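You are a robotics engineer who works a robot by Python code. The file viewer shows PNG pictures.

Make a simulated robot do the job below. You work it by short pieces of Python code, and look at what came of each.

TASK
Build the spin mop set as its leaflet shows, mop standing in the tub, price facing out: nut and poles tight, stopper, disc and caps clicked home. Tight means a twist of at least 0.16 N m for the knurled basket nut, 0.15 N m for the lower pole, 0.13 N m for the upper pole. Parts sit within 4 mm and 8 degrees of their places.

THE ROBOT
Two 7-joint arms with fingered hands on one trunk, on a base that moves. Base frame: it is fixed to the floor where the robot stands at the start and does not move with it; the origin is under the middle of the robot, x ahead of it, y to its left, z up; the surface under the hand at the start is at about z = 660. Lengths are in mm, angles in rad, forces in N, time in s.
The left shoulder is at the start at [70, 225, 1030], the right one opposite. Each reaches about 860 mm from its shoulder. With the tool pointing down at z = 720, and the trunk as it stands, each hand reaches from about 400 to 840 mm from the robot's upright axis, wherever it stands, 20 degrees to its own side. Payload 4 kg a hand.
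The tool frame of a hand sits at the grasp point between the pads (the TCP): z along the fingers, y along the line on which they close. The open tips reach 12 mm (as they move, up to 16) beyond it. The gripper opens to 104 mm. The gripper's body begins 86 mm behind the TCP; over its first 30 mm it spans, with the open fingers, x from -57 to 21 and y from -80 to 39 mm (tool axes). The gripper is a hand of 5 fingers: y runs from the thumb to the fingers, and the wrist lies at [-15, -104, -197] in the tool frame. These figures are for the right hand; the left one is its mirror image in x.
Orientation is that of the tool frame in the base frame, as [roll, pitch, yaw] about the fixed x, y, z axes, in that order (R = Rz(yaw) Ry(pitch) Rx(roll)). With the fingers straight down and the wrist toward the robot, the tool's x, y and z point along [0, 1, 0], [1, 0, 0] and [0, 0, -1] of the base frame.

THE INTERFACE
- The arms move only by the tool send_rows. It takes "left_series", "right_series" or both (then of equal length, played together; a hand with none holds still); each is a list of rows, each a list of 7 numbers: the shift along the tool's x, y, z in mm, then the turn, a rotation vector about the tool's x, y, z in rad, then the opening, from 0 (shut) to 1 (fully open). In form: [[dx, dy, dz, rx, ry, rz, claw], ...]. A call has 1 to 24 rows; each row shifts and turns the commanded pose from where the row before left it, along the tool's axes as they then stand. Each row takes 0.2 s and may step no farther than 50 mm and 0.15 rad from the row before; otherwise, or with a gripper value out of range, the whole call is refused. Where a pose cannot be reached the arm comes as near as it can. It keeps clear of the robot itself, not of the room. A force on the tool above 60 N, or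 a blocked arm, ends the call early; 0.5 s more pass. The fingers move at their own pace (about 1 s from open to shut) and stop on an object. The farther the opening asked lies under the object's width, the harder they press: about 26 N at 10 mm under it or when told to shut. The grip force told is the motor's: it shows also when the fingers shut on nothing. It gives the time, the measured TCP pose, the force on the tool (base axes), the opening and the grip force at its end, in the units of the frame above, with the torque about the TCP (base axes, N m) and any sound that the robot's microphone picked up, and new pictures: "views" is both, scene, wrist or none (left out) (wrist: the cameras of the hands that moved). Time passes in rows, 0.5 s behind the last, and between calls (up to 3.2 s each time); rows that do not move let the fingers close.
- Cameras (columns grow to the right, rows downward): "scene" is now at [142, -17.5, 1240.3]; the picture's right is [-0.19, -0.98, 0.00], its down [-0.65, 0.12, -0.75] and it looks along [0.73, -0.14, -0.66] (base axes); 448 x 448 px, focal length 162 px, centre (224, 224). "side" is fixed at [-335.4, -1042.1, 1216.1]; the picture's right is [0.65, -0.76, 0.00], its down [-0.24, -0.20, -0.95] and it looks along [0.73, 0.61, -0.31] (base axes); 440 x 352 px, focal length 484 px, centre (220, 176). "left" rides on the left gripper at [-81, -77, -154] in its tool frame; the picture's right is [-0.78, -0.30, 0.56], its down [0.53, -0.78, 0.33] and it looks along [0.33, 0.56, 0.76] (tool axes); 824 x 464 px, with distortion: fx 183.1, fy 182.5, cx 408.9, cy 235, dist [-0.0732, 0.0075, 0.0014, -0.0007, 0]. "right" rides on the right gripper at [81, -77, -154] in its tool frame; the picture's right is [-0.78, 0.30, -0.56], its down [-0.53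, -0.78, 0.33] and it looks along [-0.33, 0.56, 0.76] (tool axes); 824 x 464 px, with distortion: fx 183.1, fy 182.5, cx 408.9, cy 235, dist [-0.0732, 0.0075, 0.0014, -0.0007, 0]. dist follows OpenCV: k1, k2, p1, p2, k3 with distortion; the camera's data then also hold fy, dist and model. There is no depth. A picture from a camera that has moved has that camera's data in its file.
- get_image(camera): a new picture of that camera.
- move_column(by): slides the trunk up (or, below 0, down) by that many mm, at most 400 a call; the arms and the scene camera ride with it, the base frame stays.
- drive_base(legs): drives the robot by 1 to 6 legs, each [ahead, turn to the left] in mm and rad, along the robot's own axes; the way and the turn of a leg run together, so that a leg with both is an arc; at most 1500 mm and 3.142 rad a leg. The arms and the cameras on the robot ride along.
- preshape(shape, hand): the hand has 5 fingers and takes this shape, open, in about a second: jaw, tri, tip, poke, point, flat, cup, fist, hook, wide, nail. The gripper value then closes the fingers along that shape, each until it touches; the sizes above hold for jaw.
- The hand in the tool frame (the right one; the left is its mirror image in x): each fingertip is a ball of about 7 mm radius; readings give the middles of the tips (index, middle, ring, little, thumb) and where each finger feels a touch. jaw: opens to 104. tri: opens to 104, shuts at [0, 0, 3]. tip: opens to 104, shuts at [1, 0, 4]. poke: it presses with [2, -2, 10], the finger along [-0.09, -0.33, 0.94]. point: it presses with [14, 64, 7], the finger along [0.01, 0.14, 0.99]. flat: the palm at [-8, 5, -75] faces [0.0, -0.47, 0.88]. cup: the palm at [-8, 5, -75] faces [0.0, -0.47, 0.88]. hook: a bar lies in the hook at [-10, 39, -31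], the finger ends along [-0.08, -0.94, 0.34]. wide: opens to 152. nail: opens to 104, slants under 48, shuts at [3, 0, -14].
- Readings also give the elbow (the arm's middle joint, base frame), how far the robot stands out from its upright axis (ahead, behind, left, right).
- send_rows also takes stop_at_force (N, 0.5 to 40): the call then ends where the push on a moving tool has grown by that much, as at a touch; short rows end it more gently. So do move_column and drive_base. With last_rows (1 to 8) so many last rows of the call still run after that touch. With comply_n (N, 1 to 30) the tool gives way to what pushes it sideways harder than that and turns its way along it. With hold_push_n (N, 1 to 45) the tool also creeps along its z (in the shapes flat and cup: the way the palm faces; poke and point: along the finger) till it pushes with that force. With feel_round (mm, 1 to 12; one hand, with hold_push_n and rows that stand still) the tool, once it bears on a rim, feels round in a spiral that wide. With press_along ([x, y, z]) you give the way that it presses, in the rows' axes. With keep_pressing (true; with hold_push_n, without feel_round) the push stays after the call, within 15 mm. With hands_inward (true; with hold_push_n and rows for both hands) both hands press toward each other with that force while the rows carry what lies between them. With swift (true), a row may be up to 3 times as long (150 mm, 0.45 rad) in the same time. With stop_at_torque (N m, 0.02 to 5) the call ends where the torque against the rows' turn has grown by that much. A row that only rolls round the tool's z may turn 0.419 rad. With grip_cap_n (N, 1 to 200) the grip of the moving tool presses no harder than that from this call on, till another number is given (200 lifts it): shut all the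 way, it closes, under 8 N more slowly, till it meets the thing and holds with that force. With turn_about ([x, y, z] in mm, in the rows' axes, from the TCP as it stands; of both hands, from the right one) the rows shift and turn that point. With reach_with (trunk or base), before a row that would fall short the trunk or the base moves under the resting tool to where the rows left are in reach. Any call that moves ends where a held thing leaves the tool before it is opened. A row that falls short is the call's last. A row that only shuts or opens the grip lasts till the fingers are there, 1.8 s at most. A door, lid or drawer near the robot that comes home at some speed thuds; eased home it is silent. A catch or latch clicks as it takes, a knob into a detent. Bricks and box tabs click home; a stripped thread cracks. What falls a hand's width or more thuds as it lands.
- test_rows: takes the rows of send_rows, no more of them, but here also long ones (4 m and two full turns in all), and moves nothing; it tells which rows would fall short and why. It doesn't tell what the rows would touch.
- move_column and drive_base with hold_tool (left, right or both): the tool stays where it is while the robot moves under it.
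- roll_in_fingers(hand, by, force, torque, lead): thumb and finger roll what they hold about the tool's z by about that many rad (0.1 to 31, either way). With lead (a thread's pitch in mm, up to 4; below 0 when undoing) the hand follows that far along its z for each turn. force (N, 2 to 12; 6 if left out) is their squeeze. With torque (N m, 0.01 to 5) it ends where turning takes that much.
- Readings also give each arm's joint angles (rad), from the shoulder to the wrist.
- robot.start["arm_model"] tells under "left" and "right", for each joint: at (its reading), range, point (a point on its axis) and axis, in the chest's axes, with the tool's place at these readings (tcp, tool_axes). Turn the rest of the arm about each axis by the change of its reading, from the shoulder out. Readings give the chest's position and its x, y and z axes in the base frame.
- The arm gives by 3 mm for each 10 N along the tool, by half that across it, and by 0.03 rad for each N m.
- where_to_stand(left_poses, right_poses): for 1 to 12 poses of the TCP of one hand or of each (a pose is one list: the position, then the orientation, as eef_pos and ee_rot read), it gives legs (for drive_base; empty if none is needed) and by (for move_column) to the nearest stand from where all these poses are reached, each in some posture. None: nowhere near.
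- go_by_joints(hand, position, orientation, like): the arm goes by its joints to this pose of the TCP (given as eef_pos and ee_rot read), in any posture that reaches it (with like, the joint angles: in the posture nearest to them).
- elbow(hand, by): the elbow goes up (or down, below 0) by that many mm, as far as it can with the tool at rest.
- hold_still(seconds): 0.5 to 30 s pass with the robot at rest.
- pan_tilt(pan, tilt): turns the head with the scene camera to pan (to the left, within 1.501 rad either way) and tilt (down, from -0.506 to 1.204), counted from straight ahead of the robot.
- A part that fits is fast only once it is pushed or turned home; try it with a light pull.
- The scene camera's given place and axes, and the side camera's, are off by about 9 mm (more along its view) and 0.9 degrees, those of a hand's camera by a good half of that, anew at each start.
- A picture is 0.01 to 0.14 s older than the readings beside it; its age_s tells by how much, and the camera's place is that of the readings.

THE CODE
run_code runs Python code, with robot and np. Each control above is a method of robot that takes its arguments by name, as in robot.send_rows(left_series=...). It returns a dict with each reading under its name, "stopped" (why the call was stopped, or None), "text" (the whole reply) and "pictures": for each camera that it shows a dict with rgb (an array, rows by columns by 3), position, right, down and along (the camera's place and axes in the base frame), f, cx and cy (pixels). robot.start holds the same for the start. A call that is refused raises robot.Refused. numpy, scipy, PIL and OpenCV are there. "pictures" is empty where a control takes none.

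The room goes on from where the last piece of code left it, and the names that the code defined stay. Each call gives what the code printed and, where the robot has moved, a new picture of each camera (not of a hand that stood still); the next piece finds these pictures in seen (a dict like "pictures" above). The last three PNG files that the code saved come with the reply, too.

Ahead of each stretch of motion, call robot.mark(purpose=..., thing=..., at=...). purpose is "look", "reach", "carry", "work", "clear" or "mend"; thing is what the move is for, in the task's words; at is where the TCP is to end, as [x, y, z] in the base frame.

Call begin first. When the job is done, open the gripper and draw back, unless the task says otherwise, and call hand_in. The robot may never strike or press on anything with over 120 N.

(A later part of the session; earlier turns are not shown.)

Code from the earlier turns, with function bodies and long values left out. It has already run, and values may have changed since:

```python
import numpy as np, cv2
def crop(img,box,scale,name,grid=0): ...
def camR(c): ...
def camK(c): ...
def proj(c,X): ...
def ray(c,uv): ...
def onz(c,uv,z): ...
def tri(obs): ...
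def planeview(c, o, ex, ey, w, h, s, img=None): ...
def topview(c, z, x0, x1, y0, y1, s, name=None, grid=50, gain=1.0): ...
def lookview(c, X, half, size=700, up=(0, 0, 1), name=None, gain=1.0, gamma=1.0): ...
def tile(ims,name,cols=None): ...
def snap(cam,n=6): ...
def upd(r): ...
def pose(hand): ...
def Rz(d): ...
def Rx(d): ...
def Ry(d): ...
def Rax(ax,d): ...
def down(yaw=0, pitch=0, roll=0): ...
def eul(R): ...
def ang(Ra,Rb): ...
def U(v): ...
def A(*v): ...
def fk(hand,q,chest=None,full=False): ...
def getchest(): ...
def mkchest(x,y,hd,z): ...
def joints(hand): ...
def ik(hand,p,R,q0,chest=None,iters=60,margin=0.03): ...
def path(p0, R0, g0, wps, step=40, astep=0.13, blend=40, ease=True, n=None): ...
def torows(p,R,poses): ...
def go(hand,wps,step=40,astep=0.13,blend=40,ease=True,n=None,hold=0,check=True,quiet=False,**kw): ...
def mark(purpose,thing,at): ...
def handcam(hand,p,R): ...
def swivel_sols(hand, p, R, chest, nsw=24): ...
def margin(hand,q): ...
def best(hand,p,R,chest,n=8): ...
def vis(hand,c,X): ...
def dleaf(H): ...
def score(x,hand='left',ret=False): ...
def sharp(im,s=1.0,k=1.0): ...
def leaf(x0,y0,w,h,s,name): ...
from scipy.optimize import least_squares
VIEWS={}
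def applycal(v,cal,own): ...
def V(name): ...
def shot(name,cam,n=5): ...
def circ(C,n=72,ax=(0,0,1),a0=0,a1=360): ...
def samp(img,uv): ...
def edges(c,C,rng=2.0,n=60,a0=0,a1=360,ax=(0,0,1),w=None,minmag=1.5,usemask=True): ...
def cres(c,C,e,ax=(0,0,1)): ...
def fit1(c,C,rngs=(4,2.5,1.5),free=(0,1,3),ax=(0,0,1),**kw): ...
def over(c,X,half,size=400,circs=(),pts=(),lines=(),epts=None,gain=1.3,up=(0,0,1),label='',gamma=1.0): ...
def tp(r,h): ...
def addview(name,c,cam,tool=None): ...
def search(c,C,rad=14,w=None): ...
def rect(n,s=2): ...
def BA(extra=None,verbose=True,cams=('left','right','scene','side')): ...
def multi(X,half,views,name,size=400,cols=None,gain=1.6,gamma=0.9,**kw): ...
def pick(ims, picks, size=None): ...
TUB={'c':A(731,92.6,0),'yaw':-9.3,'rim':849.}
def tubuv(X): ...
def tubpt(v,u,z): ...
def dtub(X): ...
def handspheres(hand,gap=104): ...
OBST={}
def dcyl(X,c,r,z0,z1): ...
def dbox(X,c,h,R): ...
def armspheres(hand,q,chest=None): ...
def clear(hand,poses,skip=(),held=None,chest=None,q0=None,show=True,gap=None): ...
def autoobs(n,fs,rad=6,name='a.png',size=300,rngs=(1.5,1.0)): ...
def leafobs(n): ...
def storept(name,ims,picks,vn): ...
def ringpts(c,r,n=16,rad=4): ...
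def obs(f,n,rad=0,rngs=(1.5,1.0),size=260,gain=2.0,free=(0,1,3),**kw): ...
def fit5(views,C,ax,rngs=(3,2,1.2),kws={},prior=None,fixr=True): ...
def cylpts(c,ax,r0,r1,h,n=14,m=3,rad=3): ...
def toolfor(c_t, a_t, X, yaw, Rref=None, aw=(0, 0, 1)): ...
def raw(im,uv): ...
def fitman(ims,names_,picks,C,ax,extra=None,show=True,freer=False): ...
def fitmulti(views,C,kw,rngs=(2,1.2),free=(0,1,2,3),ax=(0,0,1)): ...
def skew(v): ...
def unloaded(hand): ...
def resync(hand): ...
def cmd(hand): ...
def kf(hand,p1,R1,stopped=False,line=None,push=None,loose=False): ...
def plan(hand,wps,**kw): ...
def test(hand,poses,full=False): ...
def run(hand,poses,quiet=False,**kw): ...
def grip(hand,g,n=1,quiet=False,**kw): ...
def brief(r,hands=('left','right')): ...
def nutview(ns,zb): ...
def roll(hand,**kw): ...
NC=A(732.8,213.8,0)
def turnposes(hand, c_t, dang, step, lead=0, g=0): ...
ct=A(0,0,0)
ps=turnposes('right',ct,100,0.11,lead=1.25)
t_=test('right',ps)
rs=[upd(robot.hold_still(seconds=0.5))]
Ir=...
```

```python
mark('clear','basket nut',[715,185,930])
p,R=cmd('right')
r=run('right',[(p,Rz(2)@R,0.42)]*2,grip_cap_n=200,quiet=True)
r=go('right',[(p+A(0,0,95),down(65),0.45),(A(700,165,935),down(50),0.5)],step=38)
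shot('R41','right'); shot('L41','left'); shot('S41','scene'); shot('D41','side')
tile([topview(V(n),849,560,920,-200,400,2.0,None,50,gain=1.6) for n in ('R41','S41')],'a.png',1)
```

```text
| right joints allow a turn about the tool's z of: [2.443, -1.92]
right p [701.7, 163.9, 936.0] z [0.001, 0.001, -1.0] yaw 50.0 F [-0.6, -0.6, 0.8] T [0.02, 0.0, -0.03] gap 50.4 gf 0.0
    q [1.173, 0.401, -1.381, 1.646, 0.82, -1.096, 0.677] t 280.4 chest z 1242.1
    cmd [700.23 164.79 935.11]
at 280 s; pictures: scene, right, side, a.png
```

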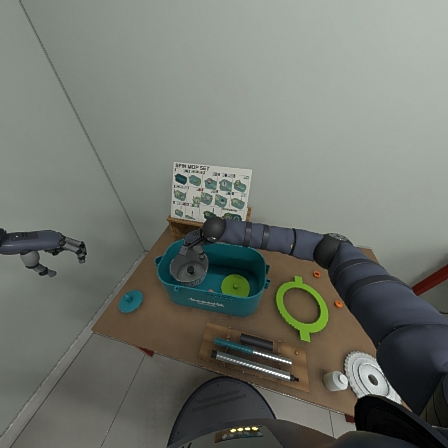

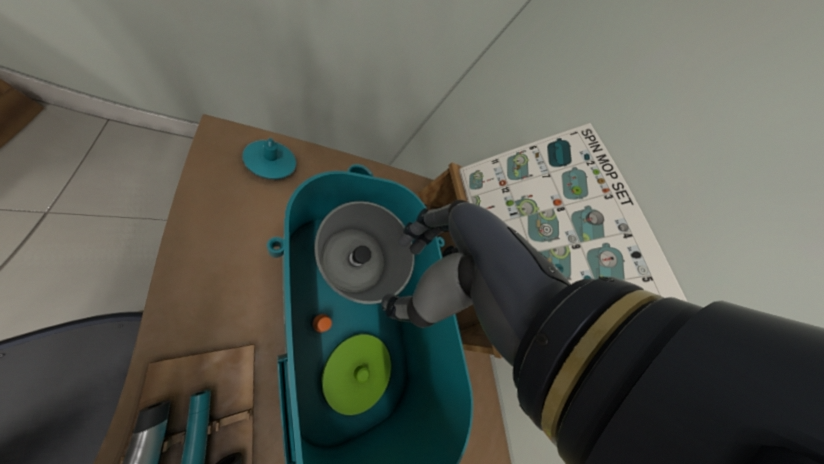

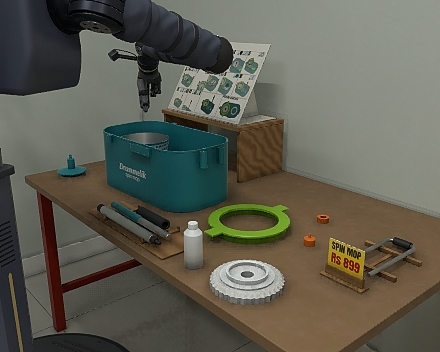

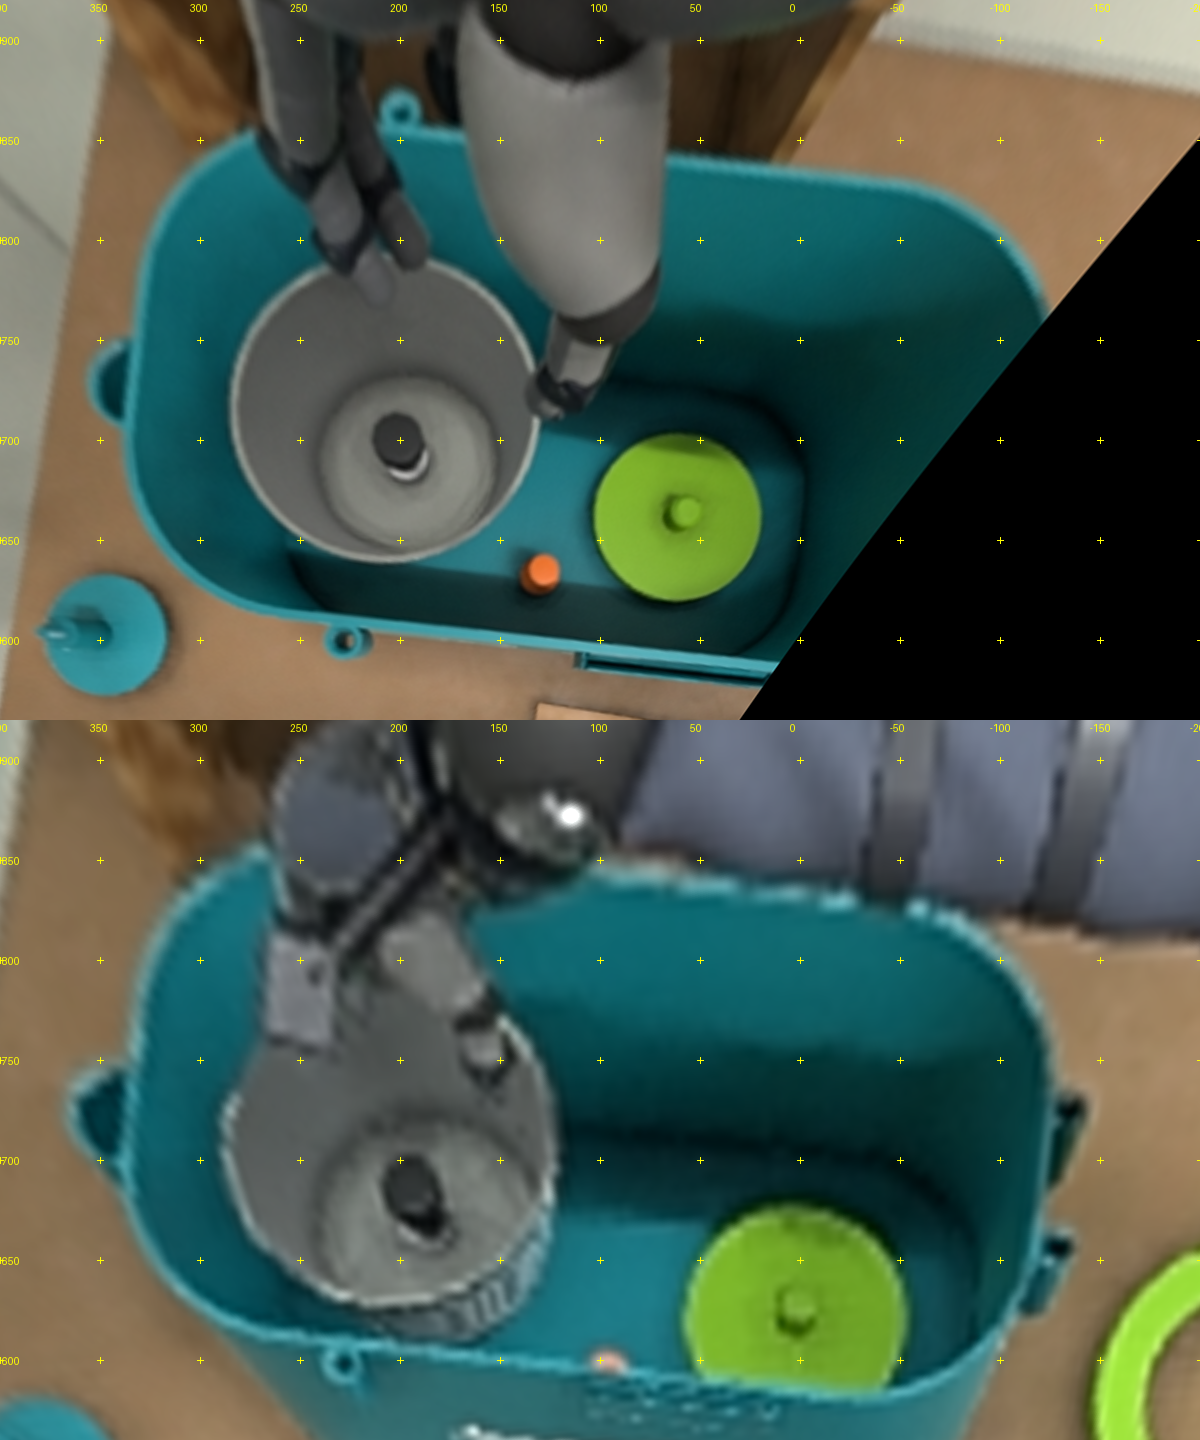

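```python
def settub(sp,yaw):
    TUB['yaw']=yaw; TUB['c']=A(sp[0],sp[1],0)-Rz(yaw)@A(0,110,0)
settub((733.5,214.1),-5.9)
OBST['holder']=lambda X: dcyl(X,tubpt(0,256,0),29,760,813)
OBST['spindle']=lambda X: dcyl(X,tubpt(0,110,0),17,660,778)
OBST['plate']=lambda X: dcyl(X,tubpt(0,-110,0),70,660,683)
OBST['stopperT']=lambda X: dcyl(X,tubpt(-60,0,0),16,660,712)
OBST['basket']=lambda X: np.hypot(np.linalg.norm(X[:,:2]-tubpt(0,110,0)[:2],axis=1)-(69+18*np.clip((X[:,2]-732)/82,0,1)),np.maximum(X[:,2]-815,0))-1.5
RC=A(647.7,-306.6,685); R_=down(45); g=RC-96.6*(Rz(45)@A(1,0,0)); g[2]=685.5
ps=plan('right',[(A(610,-250,925),down(47),0.55),(g+A(0,0,45),R_,0.52)],blend=90)
clear('right',ps+path(g+A(0,0,45),R_,0.52,[(g,R_,0.5)]),skip=('ring',)); t_=test('right',ps); print(t_)
mark('reach','green ring',g)
if t_.startswith('every'):
    r=run('right',ps)
    c=shot('R42','right'); 
    tile([obs('ringi','R42',rngs=(3,1.2),size=600,gain=1.2,w=(0,1,-1),minmag=12),over(c,g,50,600,circs=[np.r_[RC,81.2],np.r_[RC,112]],pts=[g])],'a.png')
```

```text
n 20 ikerr 0.2 margin 0.03 qend [-0.4   1.27 -0.54  1.48  2.65 -0.24 -1.76] | hand-table 14@19#0
right hand would fall short: row 17, 18 (row 17: joint 3, 5 at its end (1 is at the shoulder); short by 29.0 mm and 0.0 rad; another posture of the arm reaches the last pose; with reach_with the robot looks for a place from which the rows are in reach)
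at 280 s; pictures: scene, side
```

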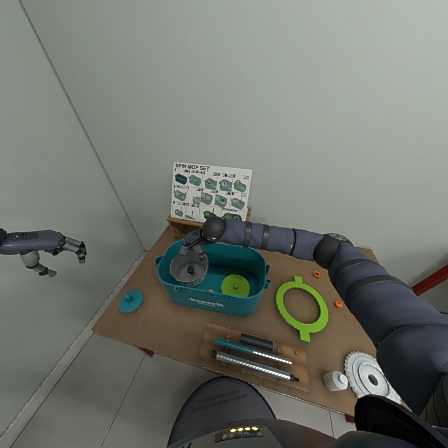

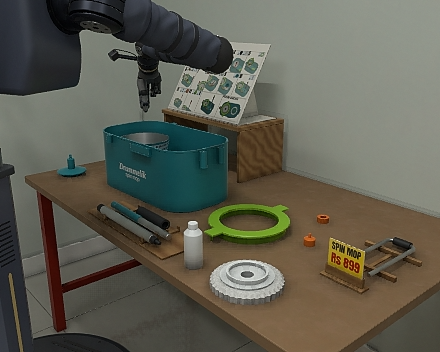

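```python
for yaw in (32,38,45):
  for ym in (10,25):
    R_=down(yaw); g=RC-96.6*(Rz(yaw)@A(1,0,0)); g[2]=685.5
    ps=plan('right',[(A(590,-230,925),down(ym+10),0.55),(g+A(0,15,110),down(ym),0.52),(g+A(0,0,40),R_,0.52),(g,R_,0.5)],blend=50)
    q=clear('right',ps,skip=('ring',)); print(yaw,ym,test('right',ps))
```

```text
n 19 ikerr 0.1 margin 0.07 qend [ 0.63  1.39 -1.89  1.63 -1.38 -0.32  2.7 ] | hand-table 14@18#0
32 10 every row is in reach
n 19 ikerr 0.2 margin 0.06 qend [ 1.12  1.31 -2.51  1.63 -1.33 -0.46  2.78] | hand-table 14@18#0
32 25 every row is in reach
n 20 ikerr 0.4 margin 0.03 qend [ 1.15  1.3  -2.53  1.57 -1.59 -0.43  2.97] | hand-table 14@19#0
38 10 every row is in reach
n 19 ikerr 0.3 margin 0.03 qend [ 1.15  1.3  -2.54  1.57 -1.59 -0.43  2.97] | hand-table 14@18#0
38 25 every row is in reach
n 21 ikerr 11.8 margin 0.03 qend [ 1.17  1.3  -2.54  1.54 -1.7  -0.41  2.97] | hand-table 14@20#0
45 10 right hand would fall short: row 20 (row 20: joint 3, 7 at its end (1 is at the shoulder); short by 29.0 mm and 0.105 rad; another posture of the arm reaches the last pose; with reach_with the robot looks for a place from which the rows are in reach)
n 19 ikerr 11.8 margin 0.03 qend [ 1.17  1.3  -2.54  1.54 -1.7  -0.41  2.97] | hand-table 14@18#0
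45 25 right hand would fall short: row 17, 18 (row 17: joint 7 at its end (1 is at the shoulder); short by 9.0 mm and 0.035 rad; another posture of the arm reaches the last pose; with reach_with the robot looks for a place from which the rows are in reach)
at 280 s; pictures: scene, side
```

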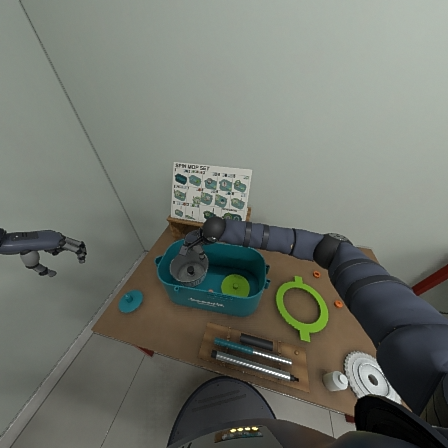

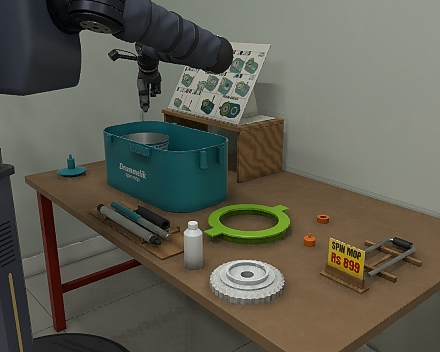

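```python
yaw=32; R_=down(yaw); g=RC-96.6*(Rz(yaw)@A(1,0,0)); g[2]=685.5
ps=plan('right',[(A(590,-230,925),down(30),0.55),(g+A(0,15,120),down(22),0.52),(g+A(0,0,35),R_,0.5)],blend=60)
t_=test('right',ps); print(t_)
mark('reach','green ring',g)
if t_.startswith('every'):
    r=run('right',ps)
    c=shot('R42','right'); 
    tile([obs('ringi','R42',rngs=(3,1.2),size=600,gain=1.2,w=(0,-1,1),minmag=12),over(c,g,50,600,circs=[np.r_[RC,81.2],np.r_[RC,112]],pts=[g])],'a.png')
```

```text
every row is in reach
  | right joints allow a turn about the tool's z of: [2.443, 0.0]
right p [563.1, -356.9, 722.2] z [-0.004, -0.002, -1.0] yaw 31.9 F [0.2, -0.2, -0.3] T [-0.01, 0.01, 0.0] gap 52.5 gf 0.2
    q [1.007, 1.477, -2.239, 1.754, -1.262, -0.302, 2.59] t 284.5 chest z 1243.8
    cmd [ 564.6  -357.53  721.36]
ringi R42 [ 647.64 -306.79  685.17   81.15] 9.00 0
at 285 s; pictures: scene, right, side, a.png
```

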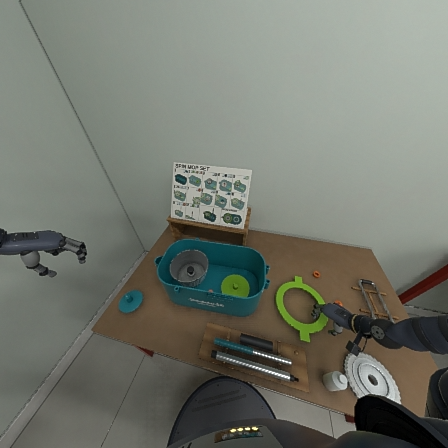

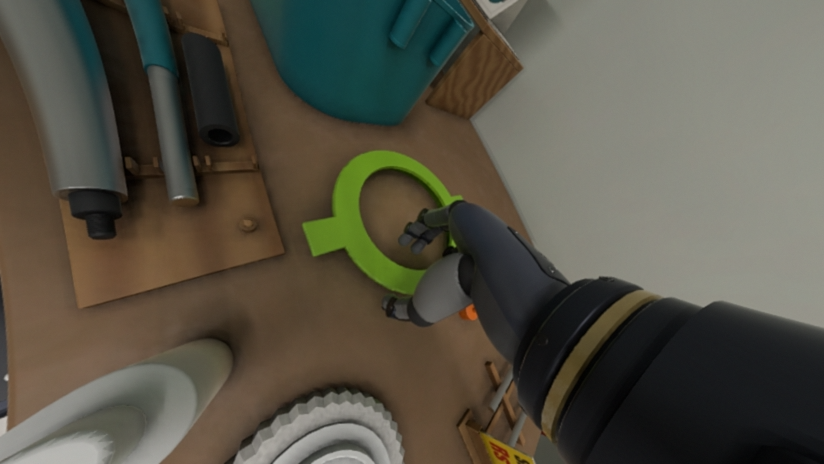

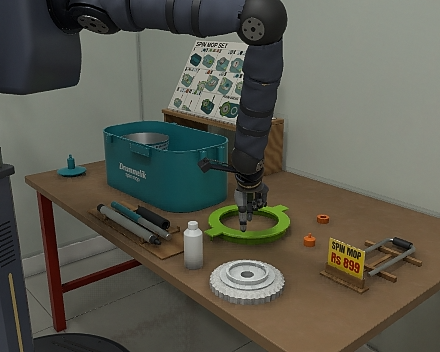

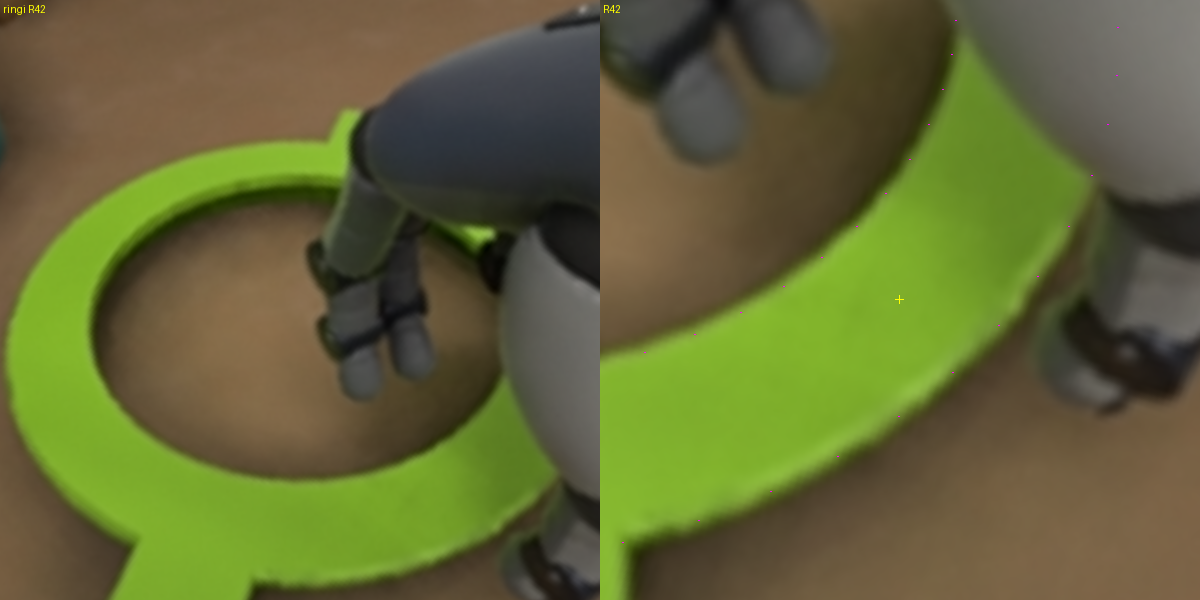

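```python
g[2]=685.6
r=go('right',[(g,R_,0.46)],step=14,hold=1,quiet=True)
r=grip('right',0.0)
pg,Rg=pose('right'); pg=(pg+cmd('right')[0])/2
mark('carry','green ring',A(655,158,856))
r=go('right',[(g+A(0,0,40),down(30),0)],step=14,hold=2)
c=shot('R43','right'); shot('S43','scene'); shot('D43','side'); p,R=pose('right')
c0=Rg.T@(RC-pg); a0=Rg.T@A(0,0,1); Rdr=Rx(5); piv=A(0,0,3); c1=piv+Rdr@(c0-piv); a1=Rdr@a0
tile([over(V(n),p+R@c1,150,600,gain=1.2,circs=[list(p+R@c1)+[81.2,R@a1],list(p+R@c1)+[112,R@a1]]) for n in ('R43','D43')],'a.png')
```

```text
| right joints allow a turn about the tool's z of: [3.316, 0.0]
right p [565.2, -356.2, 686.6] z [-0.001, -0.004, -1.0] yaw 31.8 F [-0.9, -0.9, 1.3] T [0.01, 0.01, -0.01] gap 22.8 gf 18.4
    q [0.859, 1.372, -2.157, 1.641, -1.323, -0.365, 2.693] t 287.1 chest z 1240.5 mean force [-0.03, 0.07, -0.02] touch [[9.2, 10.9, 3.8], [-9.8, 9.3, 4.2], None, None, [0.4, -17.9, 3.0]]
    cmd [ 565.21 -356.92  686.18]
  | right joints allow a turn about the tool's z of: [2.443, 0.0]
right p [566.1, -357.2, 724.8] z [0.002, 0.004, -1.0] yaw 30.3 F [-0.6, 0.3, -1.3] T [-0.04, 0.07, 0.0] gap 17.9 gf 25.7
    q [0.911, 1.499, -2.121, 1.772, -1.206, -0.291, 2.545] t 288.5 chest z 1240.5 mean force [-0.1, -0.33, -0.83] touch [[10.0, 12.1, 3.8], [-12.3, 11.7, 4.3], None, None, [-1.7, -16.4, 2.9]]
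    cmd [ 565.92 -357.68  725.32]
at 289 s; pictures: scene, right, side, a.png
```

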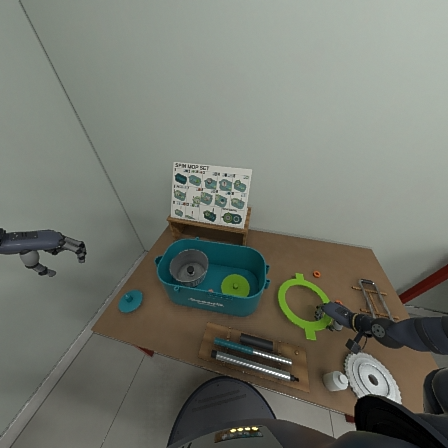

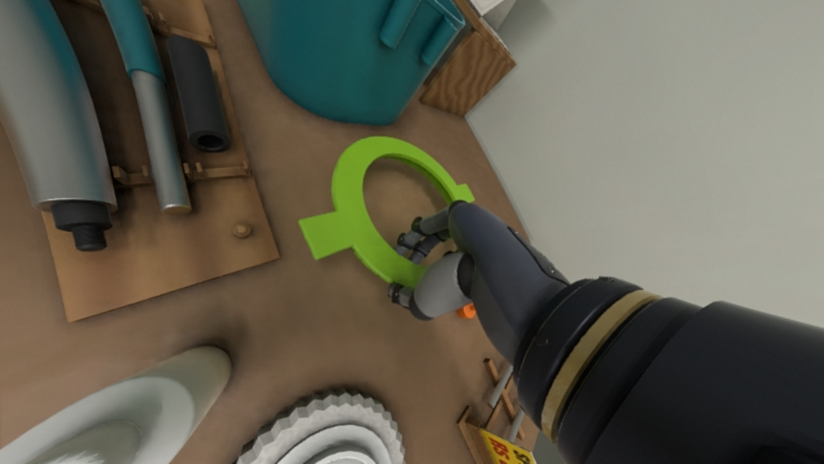

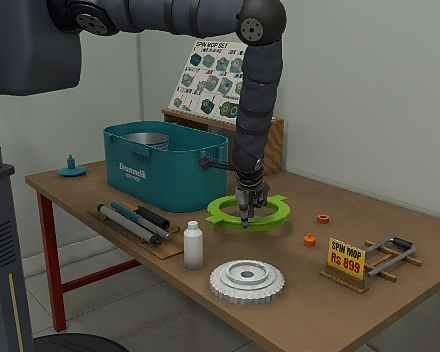

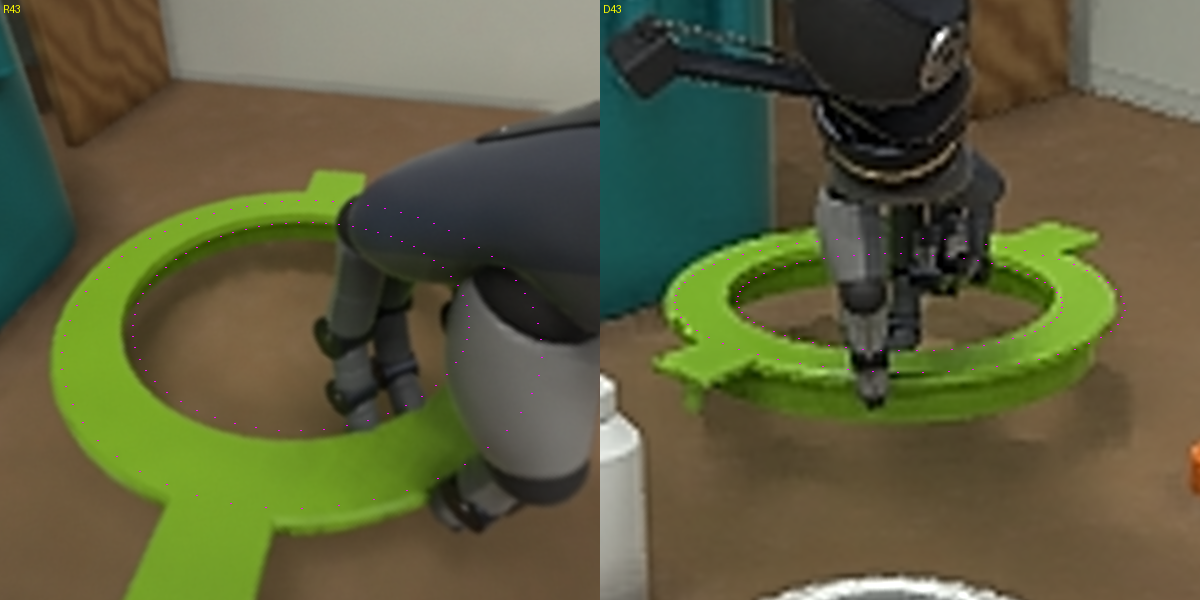

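```python
def ringfit(views,Cw,aw):
    kw=dict(w=(-0.3,1,-0.7),minmag=14,usemask=False); kwo=dict(w=(0.3,-1,0.7),minmag=14,usemask=False)
    ax=U(aw); e1=U(np.cross(ax,[0.3,1,0.1])); e2=np.cross(ax,e1); x=np.r_[Cw,0,0]; cs={n:V(n) for n in views}
    un=lambda x:(x[:3],U(ax+e1*x[3]/100+e2*x[4]/100))
    for rg in (4,2.5,1.2):
        C,a=un(x); E={}
        for n in views:
            k=1 if VIEWS[n]['cam'] in ('left','right') else 0.6
            E[n,81.2]=edges(cs[n],np.r_[C,81.2],rg*k,ax=a,n=90,**kw); E[n,112]=edges(cs[n],np.r_[C-a*1.0,112],rg*k,ax=a,n=90,**kwo)
        def f(x):
            C,a=un(x); return np.concatenate([cres(cs[n],np.r_[C-a*(1.0 if r_>100 else 0),r_],e,a) for (n,r_),e in E.items() if len(e)])
        x=least_squares(f,x,loss='cauchy',f_scale=0.3).x
    C,a=un(x); print('ring',C,np.round(a,3).tolist(),'med',np.median(np.abs(f(x))).round(2),{k:len(e) for k,e in E.items()}); return C,a
Rdr=Rx(2); c1=piv+Rdr@(c0-piv); a1=Rdr@a0
C,a=ringfit(['R43','S43'],p+R@c1,R@a1); c1=R.T@(C-p); a1=R.T@a; print(c1,a1)
t0=Rg.T@(Rz(-9)@A(1,0,0)); t1=U(t0-a1*(t0@a1))
def toolfor2(c_t,a_t,t_t,X,yaw):
    Mt=np.array([t_t,np.cross(a_t,t_t),a_t]).T; R=Rz(yaw)@Mt.T; return np.array(X,float)-R@c_t,R
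SPN=A(733.7,214.1,0)
w0=toolfor2(c1,a1,t1,A(650,-300,830),-16); w1=toolfor2(c1,a1,t1,A(680,-170,935),-12); w2=toolfor2(c1,a1,t1,SPN+A(0,-20,935),-6); w3=toolfor2(c1,a1,t1,SPN+A(0,0,893),-5.9)
held=np.r_[cylpts(c1,a1,110,104,25,m=2,n=20),[list(c1+t1*s*135-a1*z)+[8] for s in (-1,1) for z in (3,18)]]
ps=plan('right',[(w[0],w[1],0) for w in (w0,w1,w2,w3)],blend=60,step=36)
clear('right',ps,held=held,skip=('ring','table'),gap=30); t_=test('right',ps); print(t_)
```

```text
ring [ 644.11 -307.83  719.29] [0.016, 0.008, 1.0] med 0.2 {('R43', 81.2): 16, ('R43', 112): 47, ('S43', 81.2): 81, ('S43', 112): 68}
[ 3.31 92.24  5.85] [ 0.    0.02 -1.  ]
n 20 ikerr 0.2 margin 0.09 qend [ 0.86  0.32 -1.19  1.78  0.4  -1.36  0.9 ] | held-tub 10@5#28, hand-tub 48@19#32, held-basket 51@19#33, held-holder 54@19#28
every row is in reach
at 289 s; pictures: scene, side
```

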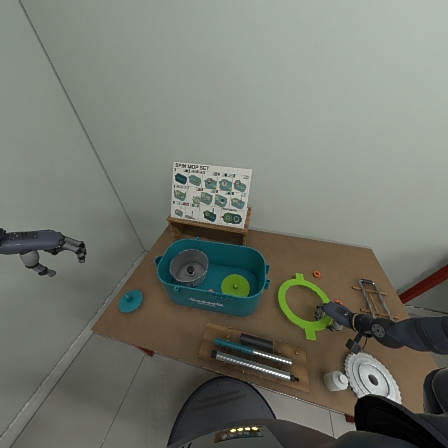

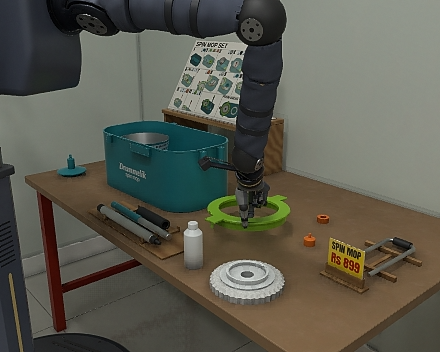

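```python
OBST['hsock']=lambda X: np.minimum(dcyl(X,tubpt(35,-241,0),11,790,847),dcyl(X,tubpt(-35,-241,0),11,790,847))
w0=toolfor2(c1,a1,t1,A(680,-300,925),-16)
ps=plan('right',[(w[0],w[1],0) for w in (w0,w2,w3)],blend=55,step=36)
clear('right',ps,held=held,skip=('ring','table'),gap=30); t_=test('right',ps); print(t_)
if t_.startswith('every'):
    r=run('right',ps)
    shot('R44','right'); shot('S44','scene'); shot('L44','left'); shot('D44','side'); p,R=pose('right')
    C,a=ringfit(['R44','S44','L44'],p+R@c1,R@a1); print(R.T@(C-p),R.T@a)
    tile([topview(V(n),C[2],570,900,60,360,2.4,None,50,gain=1.1) for n in ('R44','S44')],'a.png')
    tile([over(V(n),A(600,228,862),45,500,gain=1.5,pts=[A(599.5,228,846.5)]) for n in ('R44','L44','S44')],'b.png')
```

```text
n 21 ikerr 0.1 margin 0.12 qend [ 0.64  0.2  -0.92  1.78  0.25 -1.44  0.66] | held-tub 19@20#28, hand-tub 48@20#32, held-hsock 51@3#9, held-basket 51@20#33, held-holder 54@20#28
every row is in reach
  | right joints allow a turn about the tool's z of: [1.047, -3.491]
right p [660.7, 159.4, 897.5] z [0.022, 0.018, -1.0] yaw 34.8 F [-0.6, -0.1, -0.3] T [-0.06, 0.11, -0.04] gap 17.2 gf 26.2
    q [0.642, 0.209, -0.934, 1.777, 0.25, -1.433, 0.672] t 293.4 chest z 1242.8 touch [[9.5, 11.7, 4.0], [-9.0, 11.2, 4.3], None, None, [-1.6, -16.9, 2.7]]
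    cmd [659.88 158.59 897.01]
ring [735.4  214.47 894.37] [0.008, 0.035, 0.999] med 0.12 {('R44', 81.2): 25, ('R44', 112): 40, ('S44', 81.2): 39, ('S44', 112): 46, ('L44', 81.2): 42, ('L44', 112): 42}
[ 2.6  92.65  5.79] [ 0.03  0.06 -1.  ]
at 293 s; pictures: scene, right, side, a.png, b.png
```

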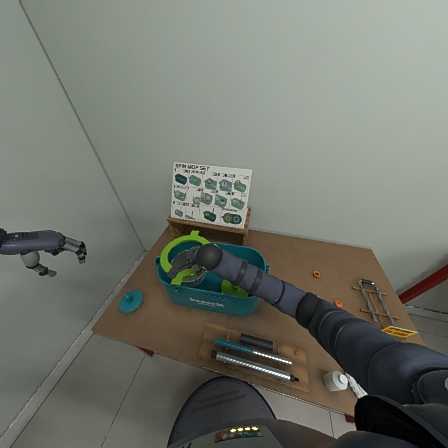

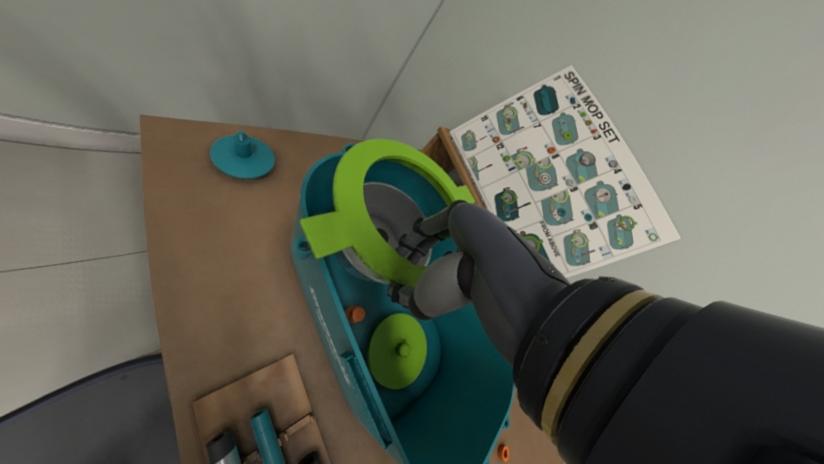

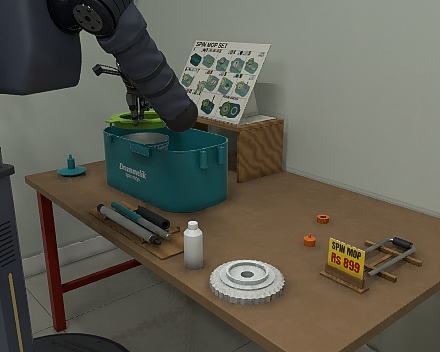

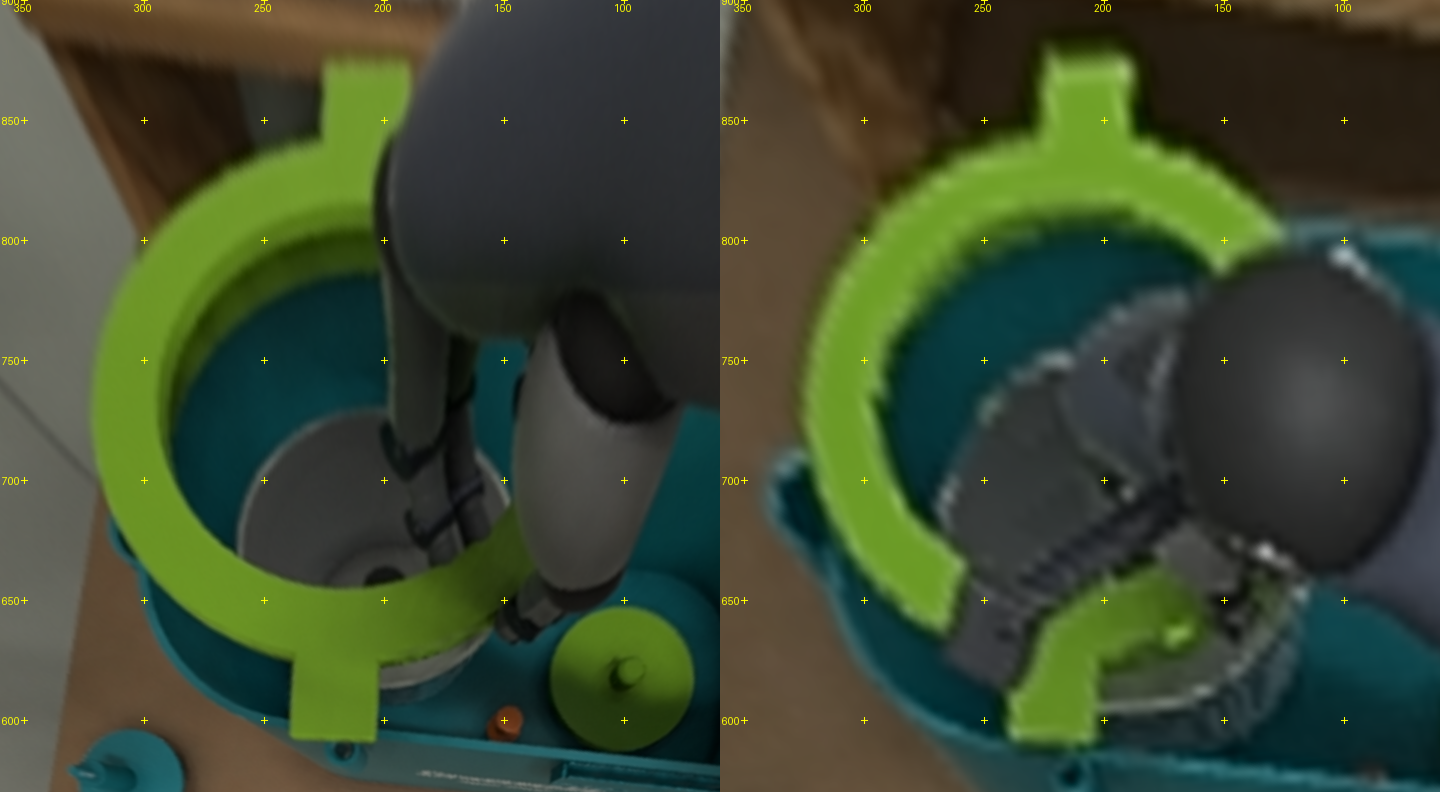

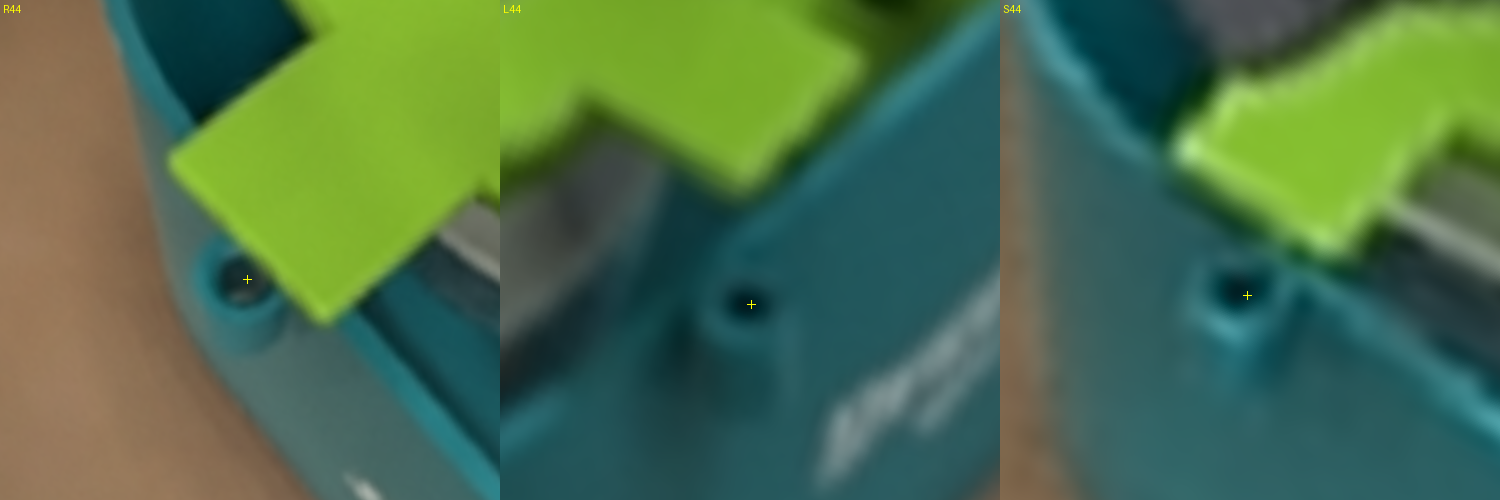

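```python
c2=R.T@(C-p); a2=R.T@a; tw=Rz(-2.75)@A(1,0,0); t2=R.T@U(tw-a*(tw@a))
SPN=A(733.6,214.4,0)
w=toolfor2(c2,a2,t2,SPN+A(0,0,878),-5.9)
r=go('right',[(w[0],w[1],0)],step=8,astep=0.03,hold=1)
shot('R45','right'); shot('S45','scene'); shot('L45','left'); p,R=pose('right')
C,a=ringfit(['R45','S45','L45'],p+R@c2,R@a2)
pin=lambda s,z: C+s*134.7*(R@t2)-a*z
tile([over(V(n),A(600,228,858),40,500,gain=1.7,pts=[A(599.3,228.6,846.5),pin(-1,0),pin(-1,24)]) for n in ('R45','L45','S45')]+[over(V(n),A(868,200,858),40,500,gain=1.7,pts=[A(867.9,200.3,846.5),pin(1,0),pin(1,24)]) for n in ('R45','L45','S45')],'b.png',3)
print(pin(-1,24),pin(1,24))
```

```text
| right joints allow a turn about the tool's z of: [1.047, -3.491]
right p [655.1, 164.0, 878.4] z [0.028, 0.055, -0.998] yaw 31.5 F [0.3, -0.3, 0.0] T [-0.04, 0.05, -0.04] gap 17.2 gf 25.3
    q [0.586, 0.204, -0.942, 1.77, 0.173, -1.384, 0.737] t 294.6 chest z 1242.8 touch [[9.0, 11.7, 4.1], [-8.7, 10.4, 3.7], None, None, [-1.2, -16.7, 2.8]]
    cmd [655.76 163.55 878.59]
ring [733.07 213.56 877.76] [0.008, -0.005, 1.0] med 0.19 {('R45', 81.2): 24, ('R45', 112): 40, ('S45', 81.2): 42, ('S45', 112): 53, ('L45', 81.2): 45, ('L45', 112): 43}
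[598.89 227.58 854.53] [866.84 199.78 852.99]
at 295 s; pictures: scene, right, side, b.png
```

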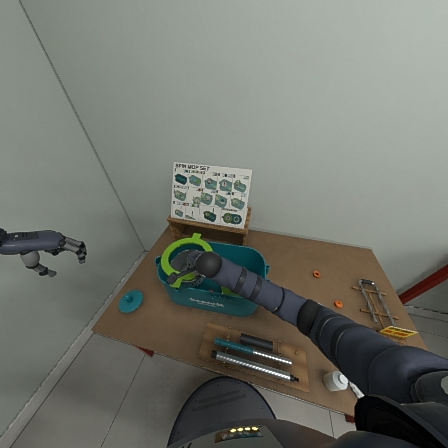

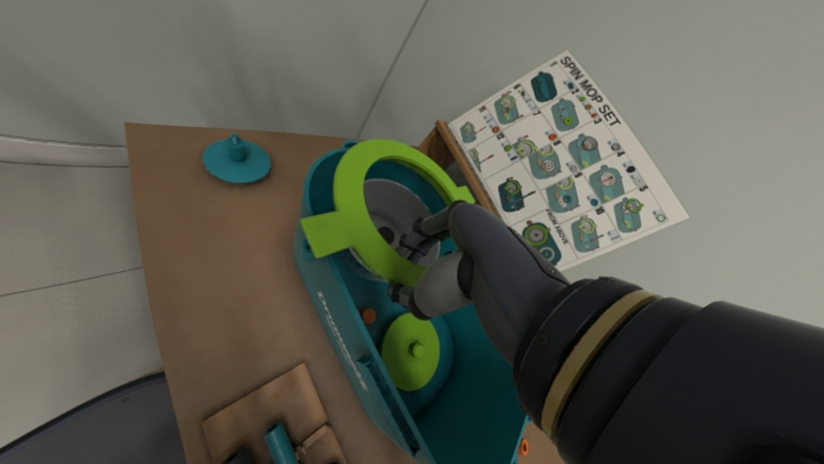

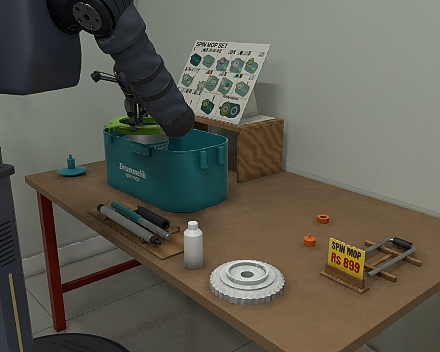

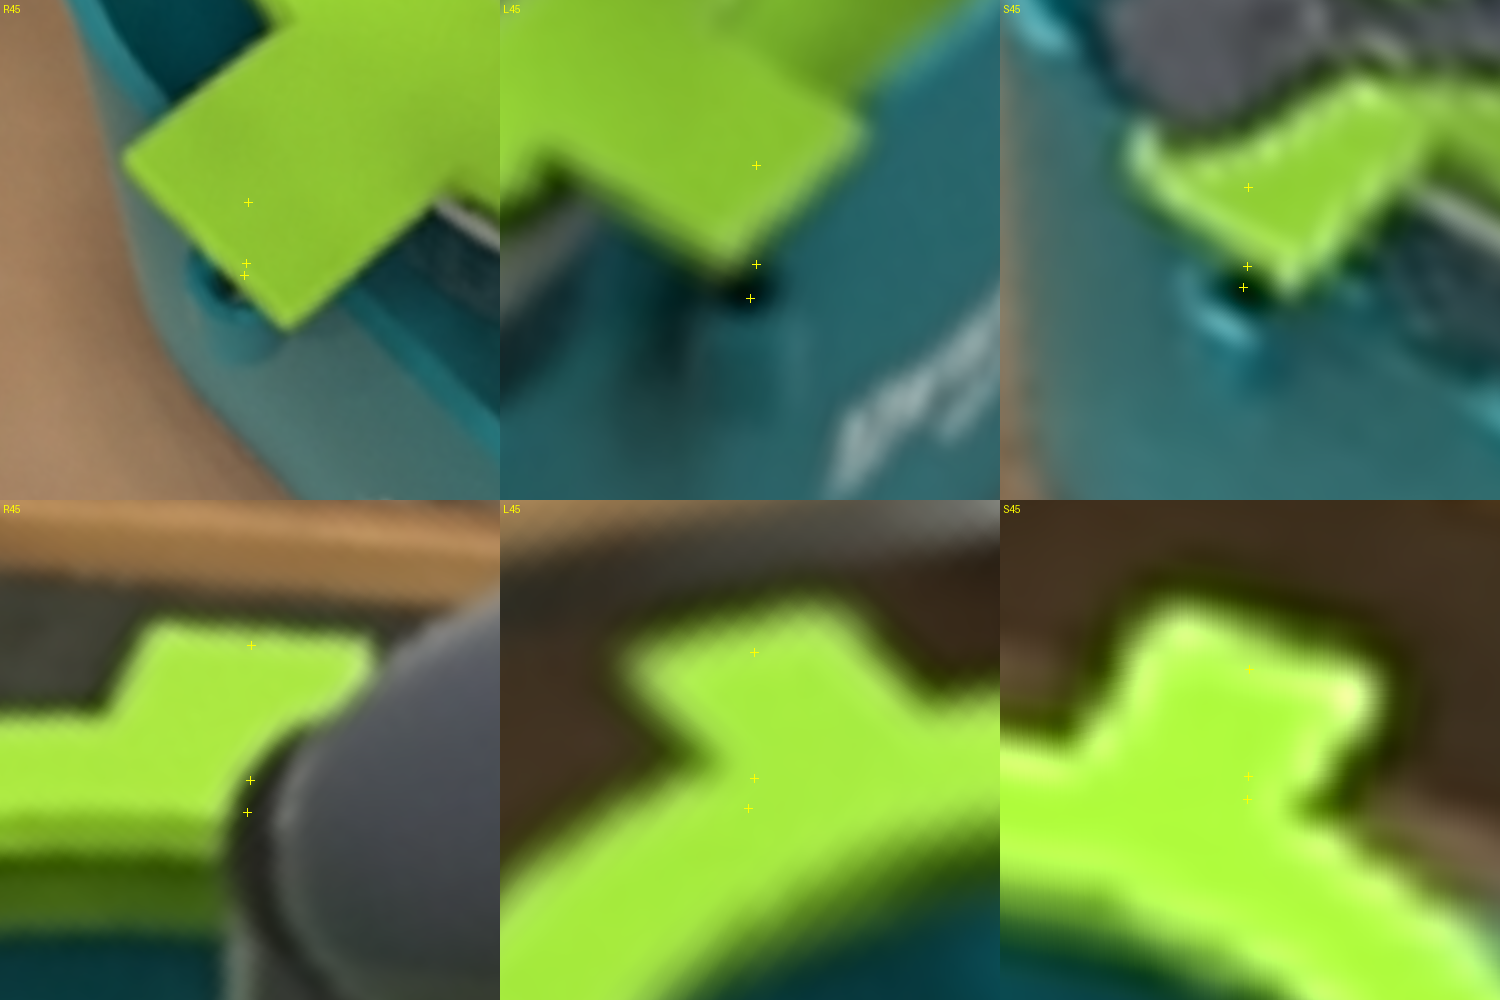

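```python
p,R=cmd('right'); d=A(0.3,0.7,0)
r=go('right',[(p+d-A(0,0,4),R,0),(p+d-A(0,0,27),R,0)],step=4,blend=1,ease=False,stop_at_force=4,hold=2)
shot('R46','right'); shot('S46','scene'); shot('L46','left'); shot('D46','side'); p,R=pose('right')
C,a=ringfit(['R46','S46','L46'],p+R@c2,R@a2); print(R.T@(C-p),R.T@a)
tile([over(V(n),A(650,220,850),90,600,gain=1.5) for n in ('L46','D46')],'b.png',2)
```

```text
| right joints allow a turn about the tool's z of: [0.873, -2.967]
right p [655.9, 164.6, 851.5] z [0.03, 0.055, -0.998] yaw 31.7 F [0.0, 0.6, -0.5] T [-0.01, 0.09, 0.0] gap 4.8 gf 25.1
    q [0.555, 0.204, -0.958, 1.719, 0.143, -1.311, 0.742] t 296.9 chest z 1242.8 mean force [0.01, 0.08, -0.91] touch [[8.3, 17.3, -38.4], None, [-27.3, 5.9, -39.2], None, None]
    cmd [656.01 164.3  851.61]
ring [724.93 207.42 892.44] [0.202, -0.342, 0.918] med 0.31 {('R46', 81.2): 3, ('R46', 112): 22, ('S46', 81.2): 39, ('S46', 112): 34, ('L46', 81.2): 11, ('L46', 112): 20}
[  1.35  83.34 -36.43] [-0.37  0.04 -0.93]
at 297 s; pictures: scene, right, side, b.png
```

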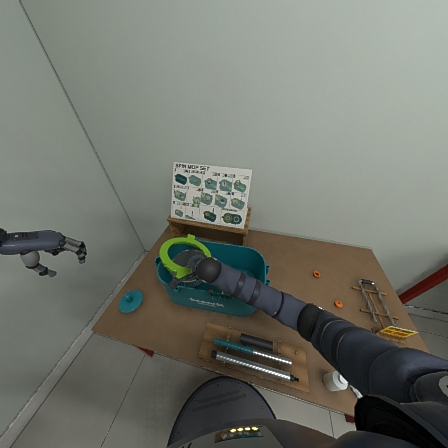

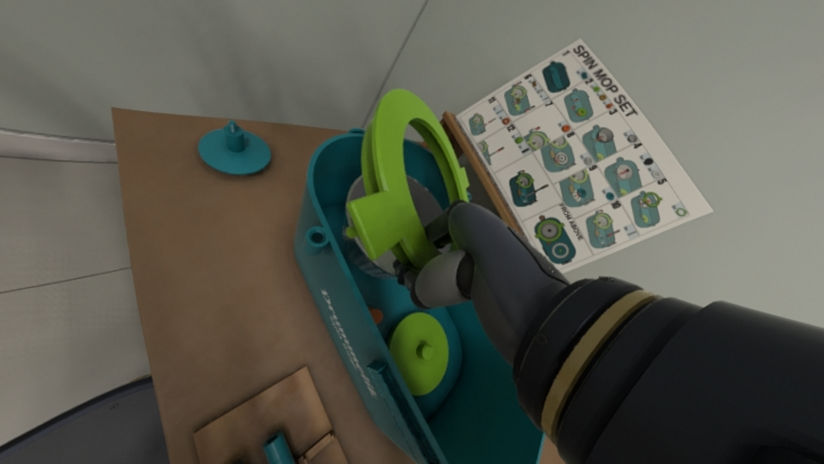

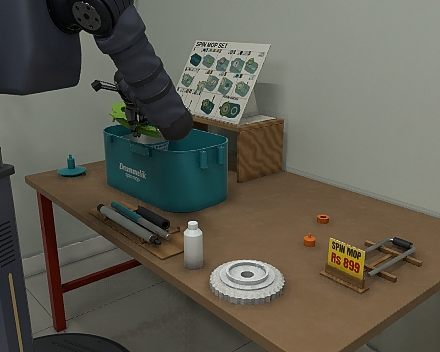

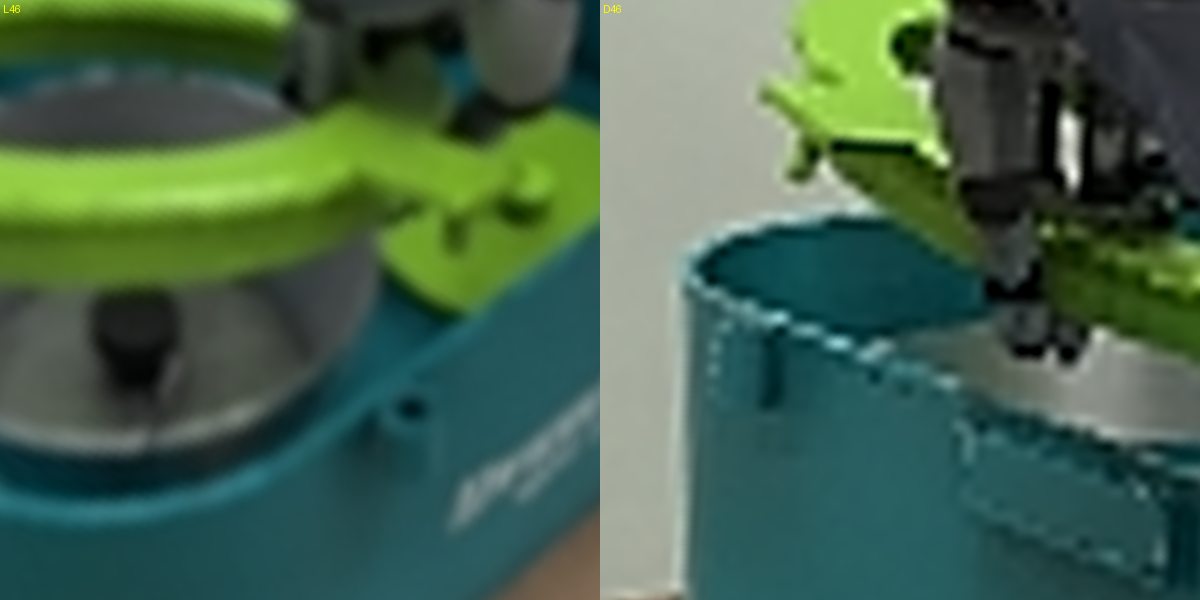

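```python
print(r['right_fingertips'])
I=[over(V(n),A(725,207,885),175,700,gain=1.4) for n in ('R46','L46','S46','D46')]; tile(I,'a.png',2)
```

```text
[[5.1, 3.2, 1.4], [-10.1, 1.8, 1.0], [-24.3, -3.5, -65.4], [-37.3, -5.9, -71.4], [0.7, -0.8, -0.8]]
at 297 s; pictures: a.png
```

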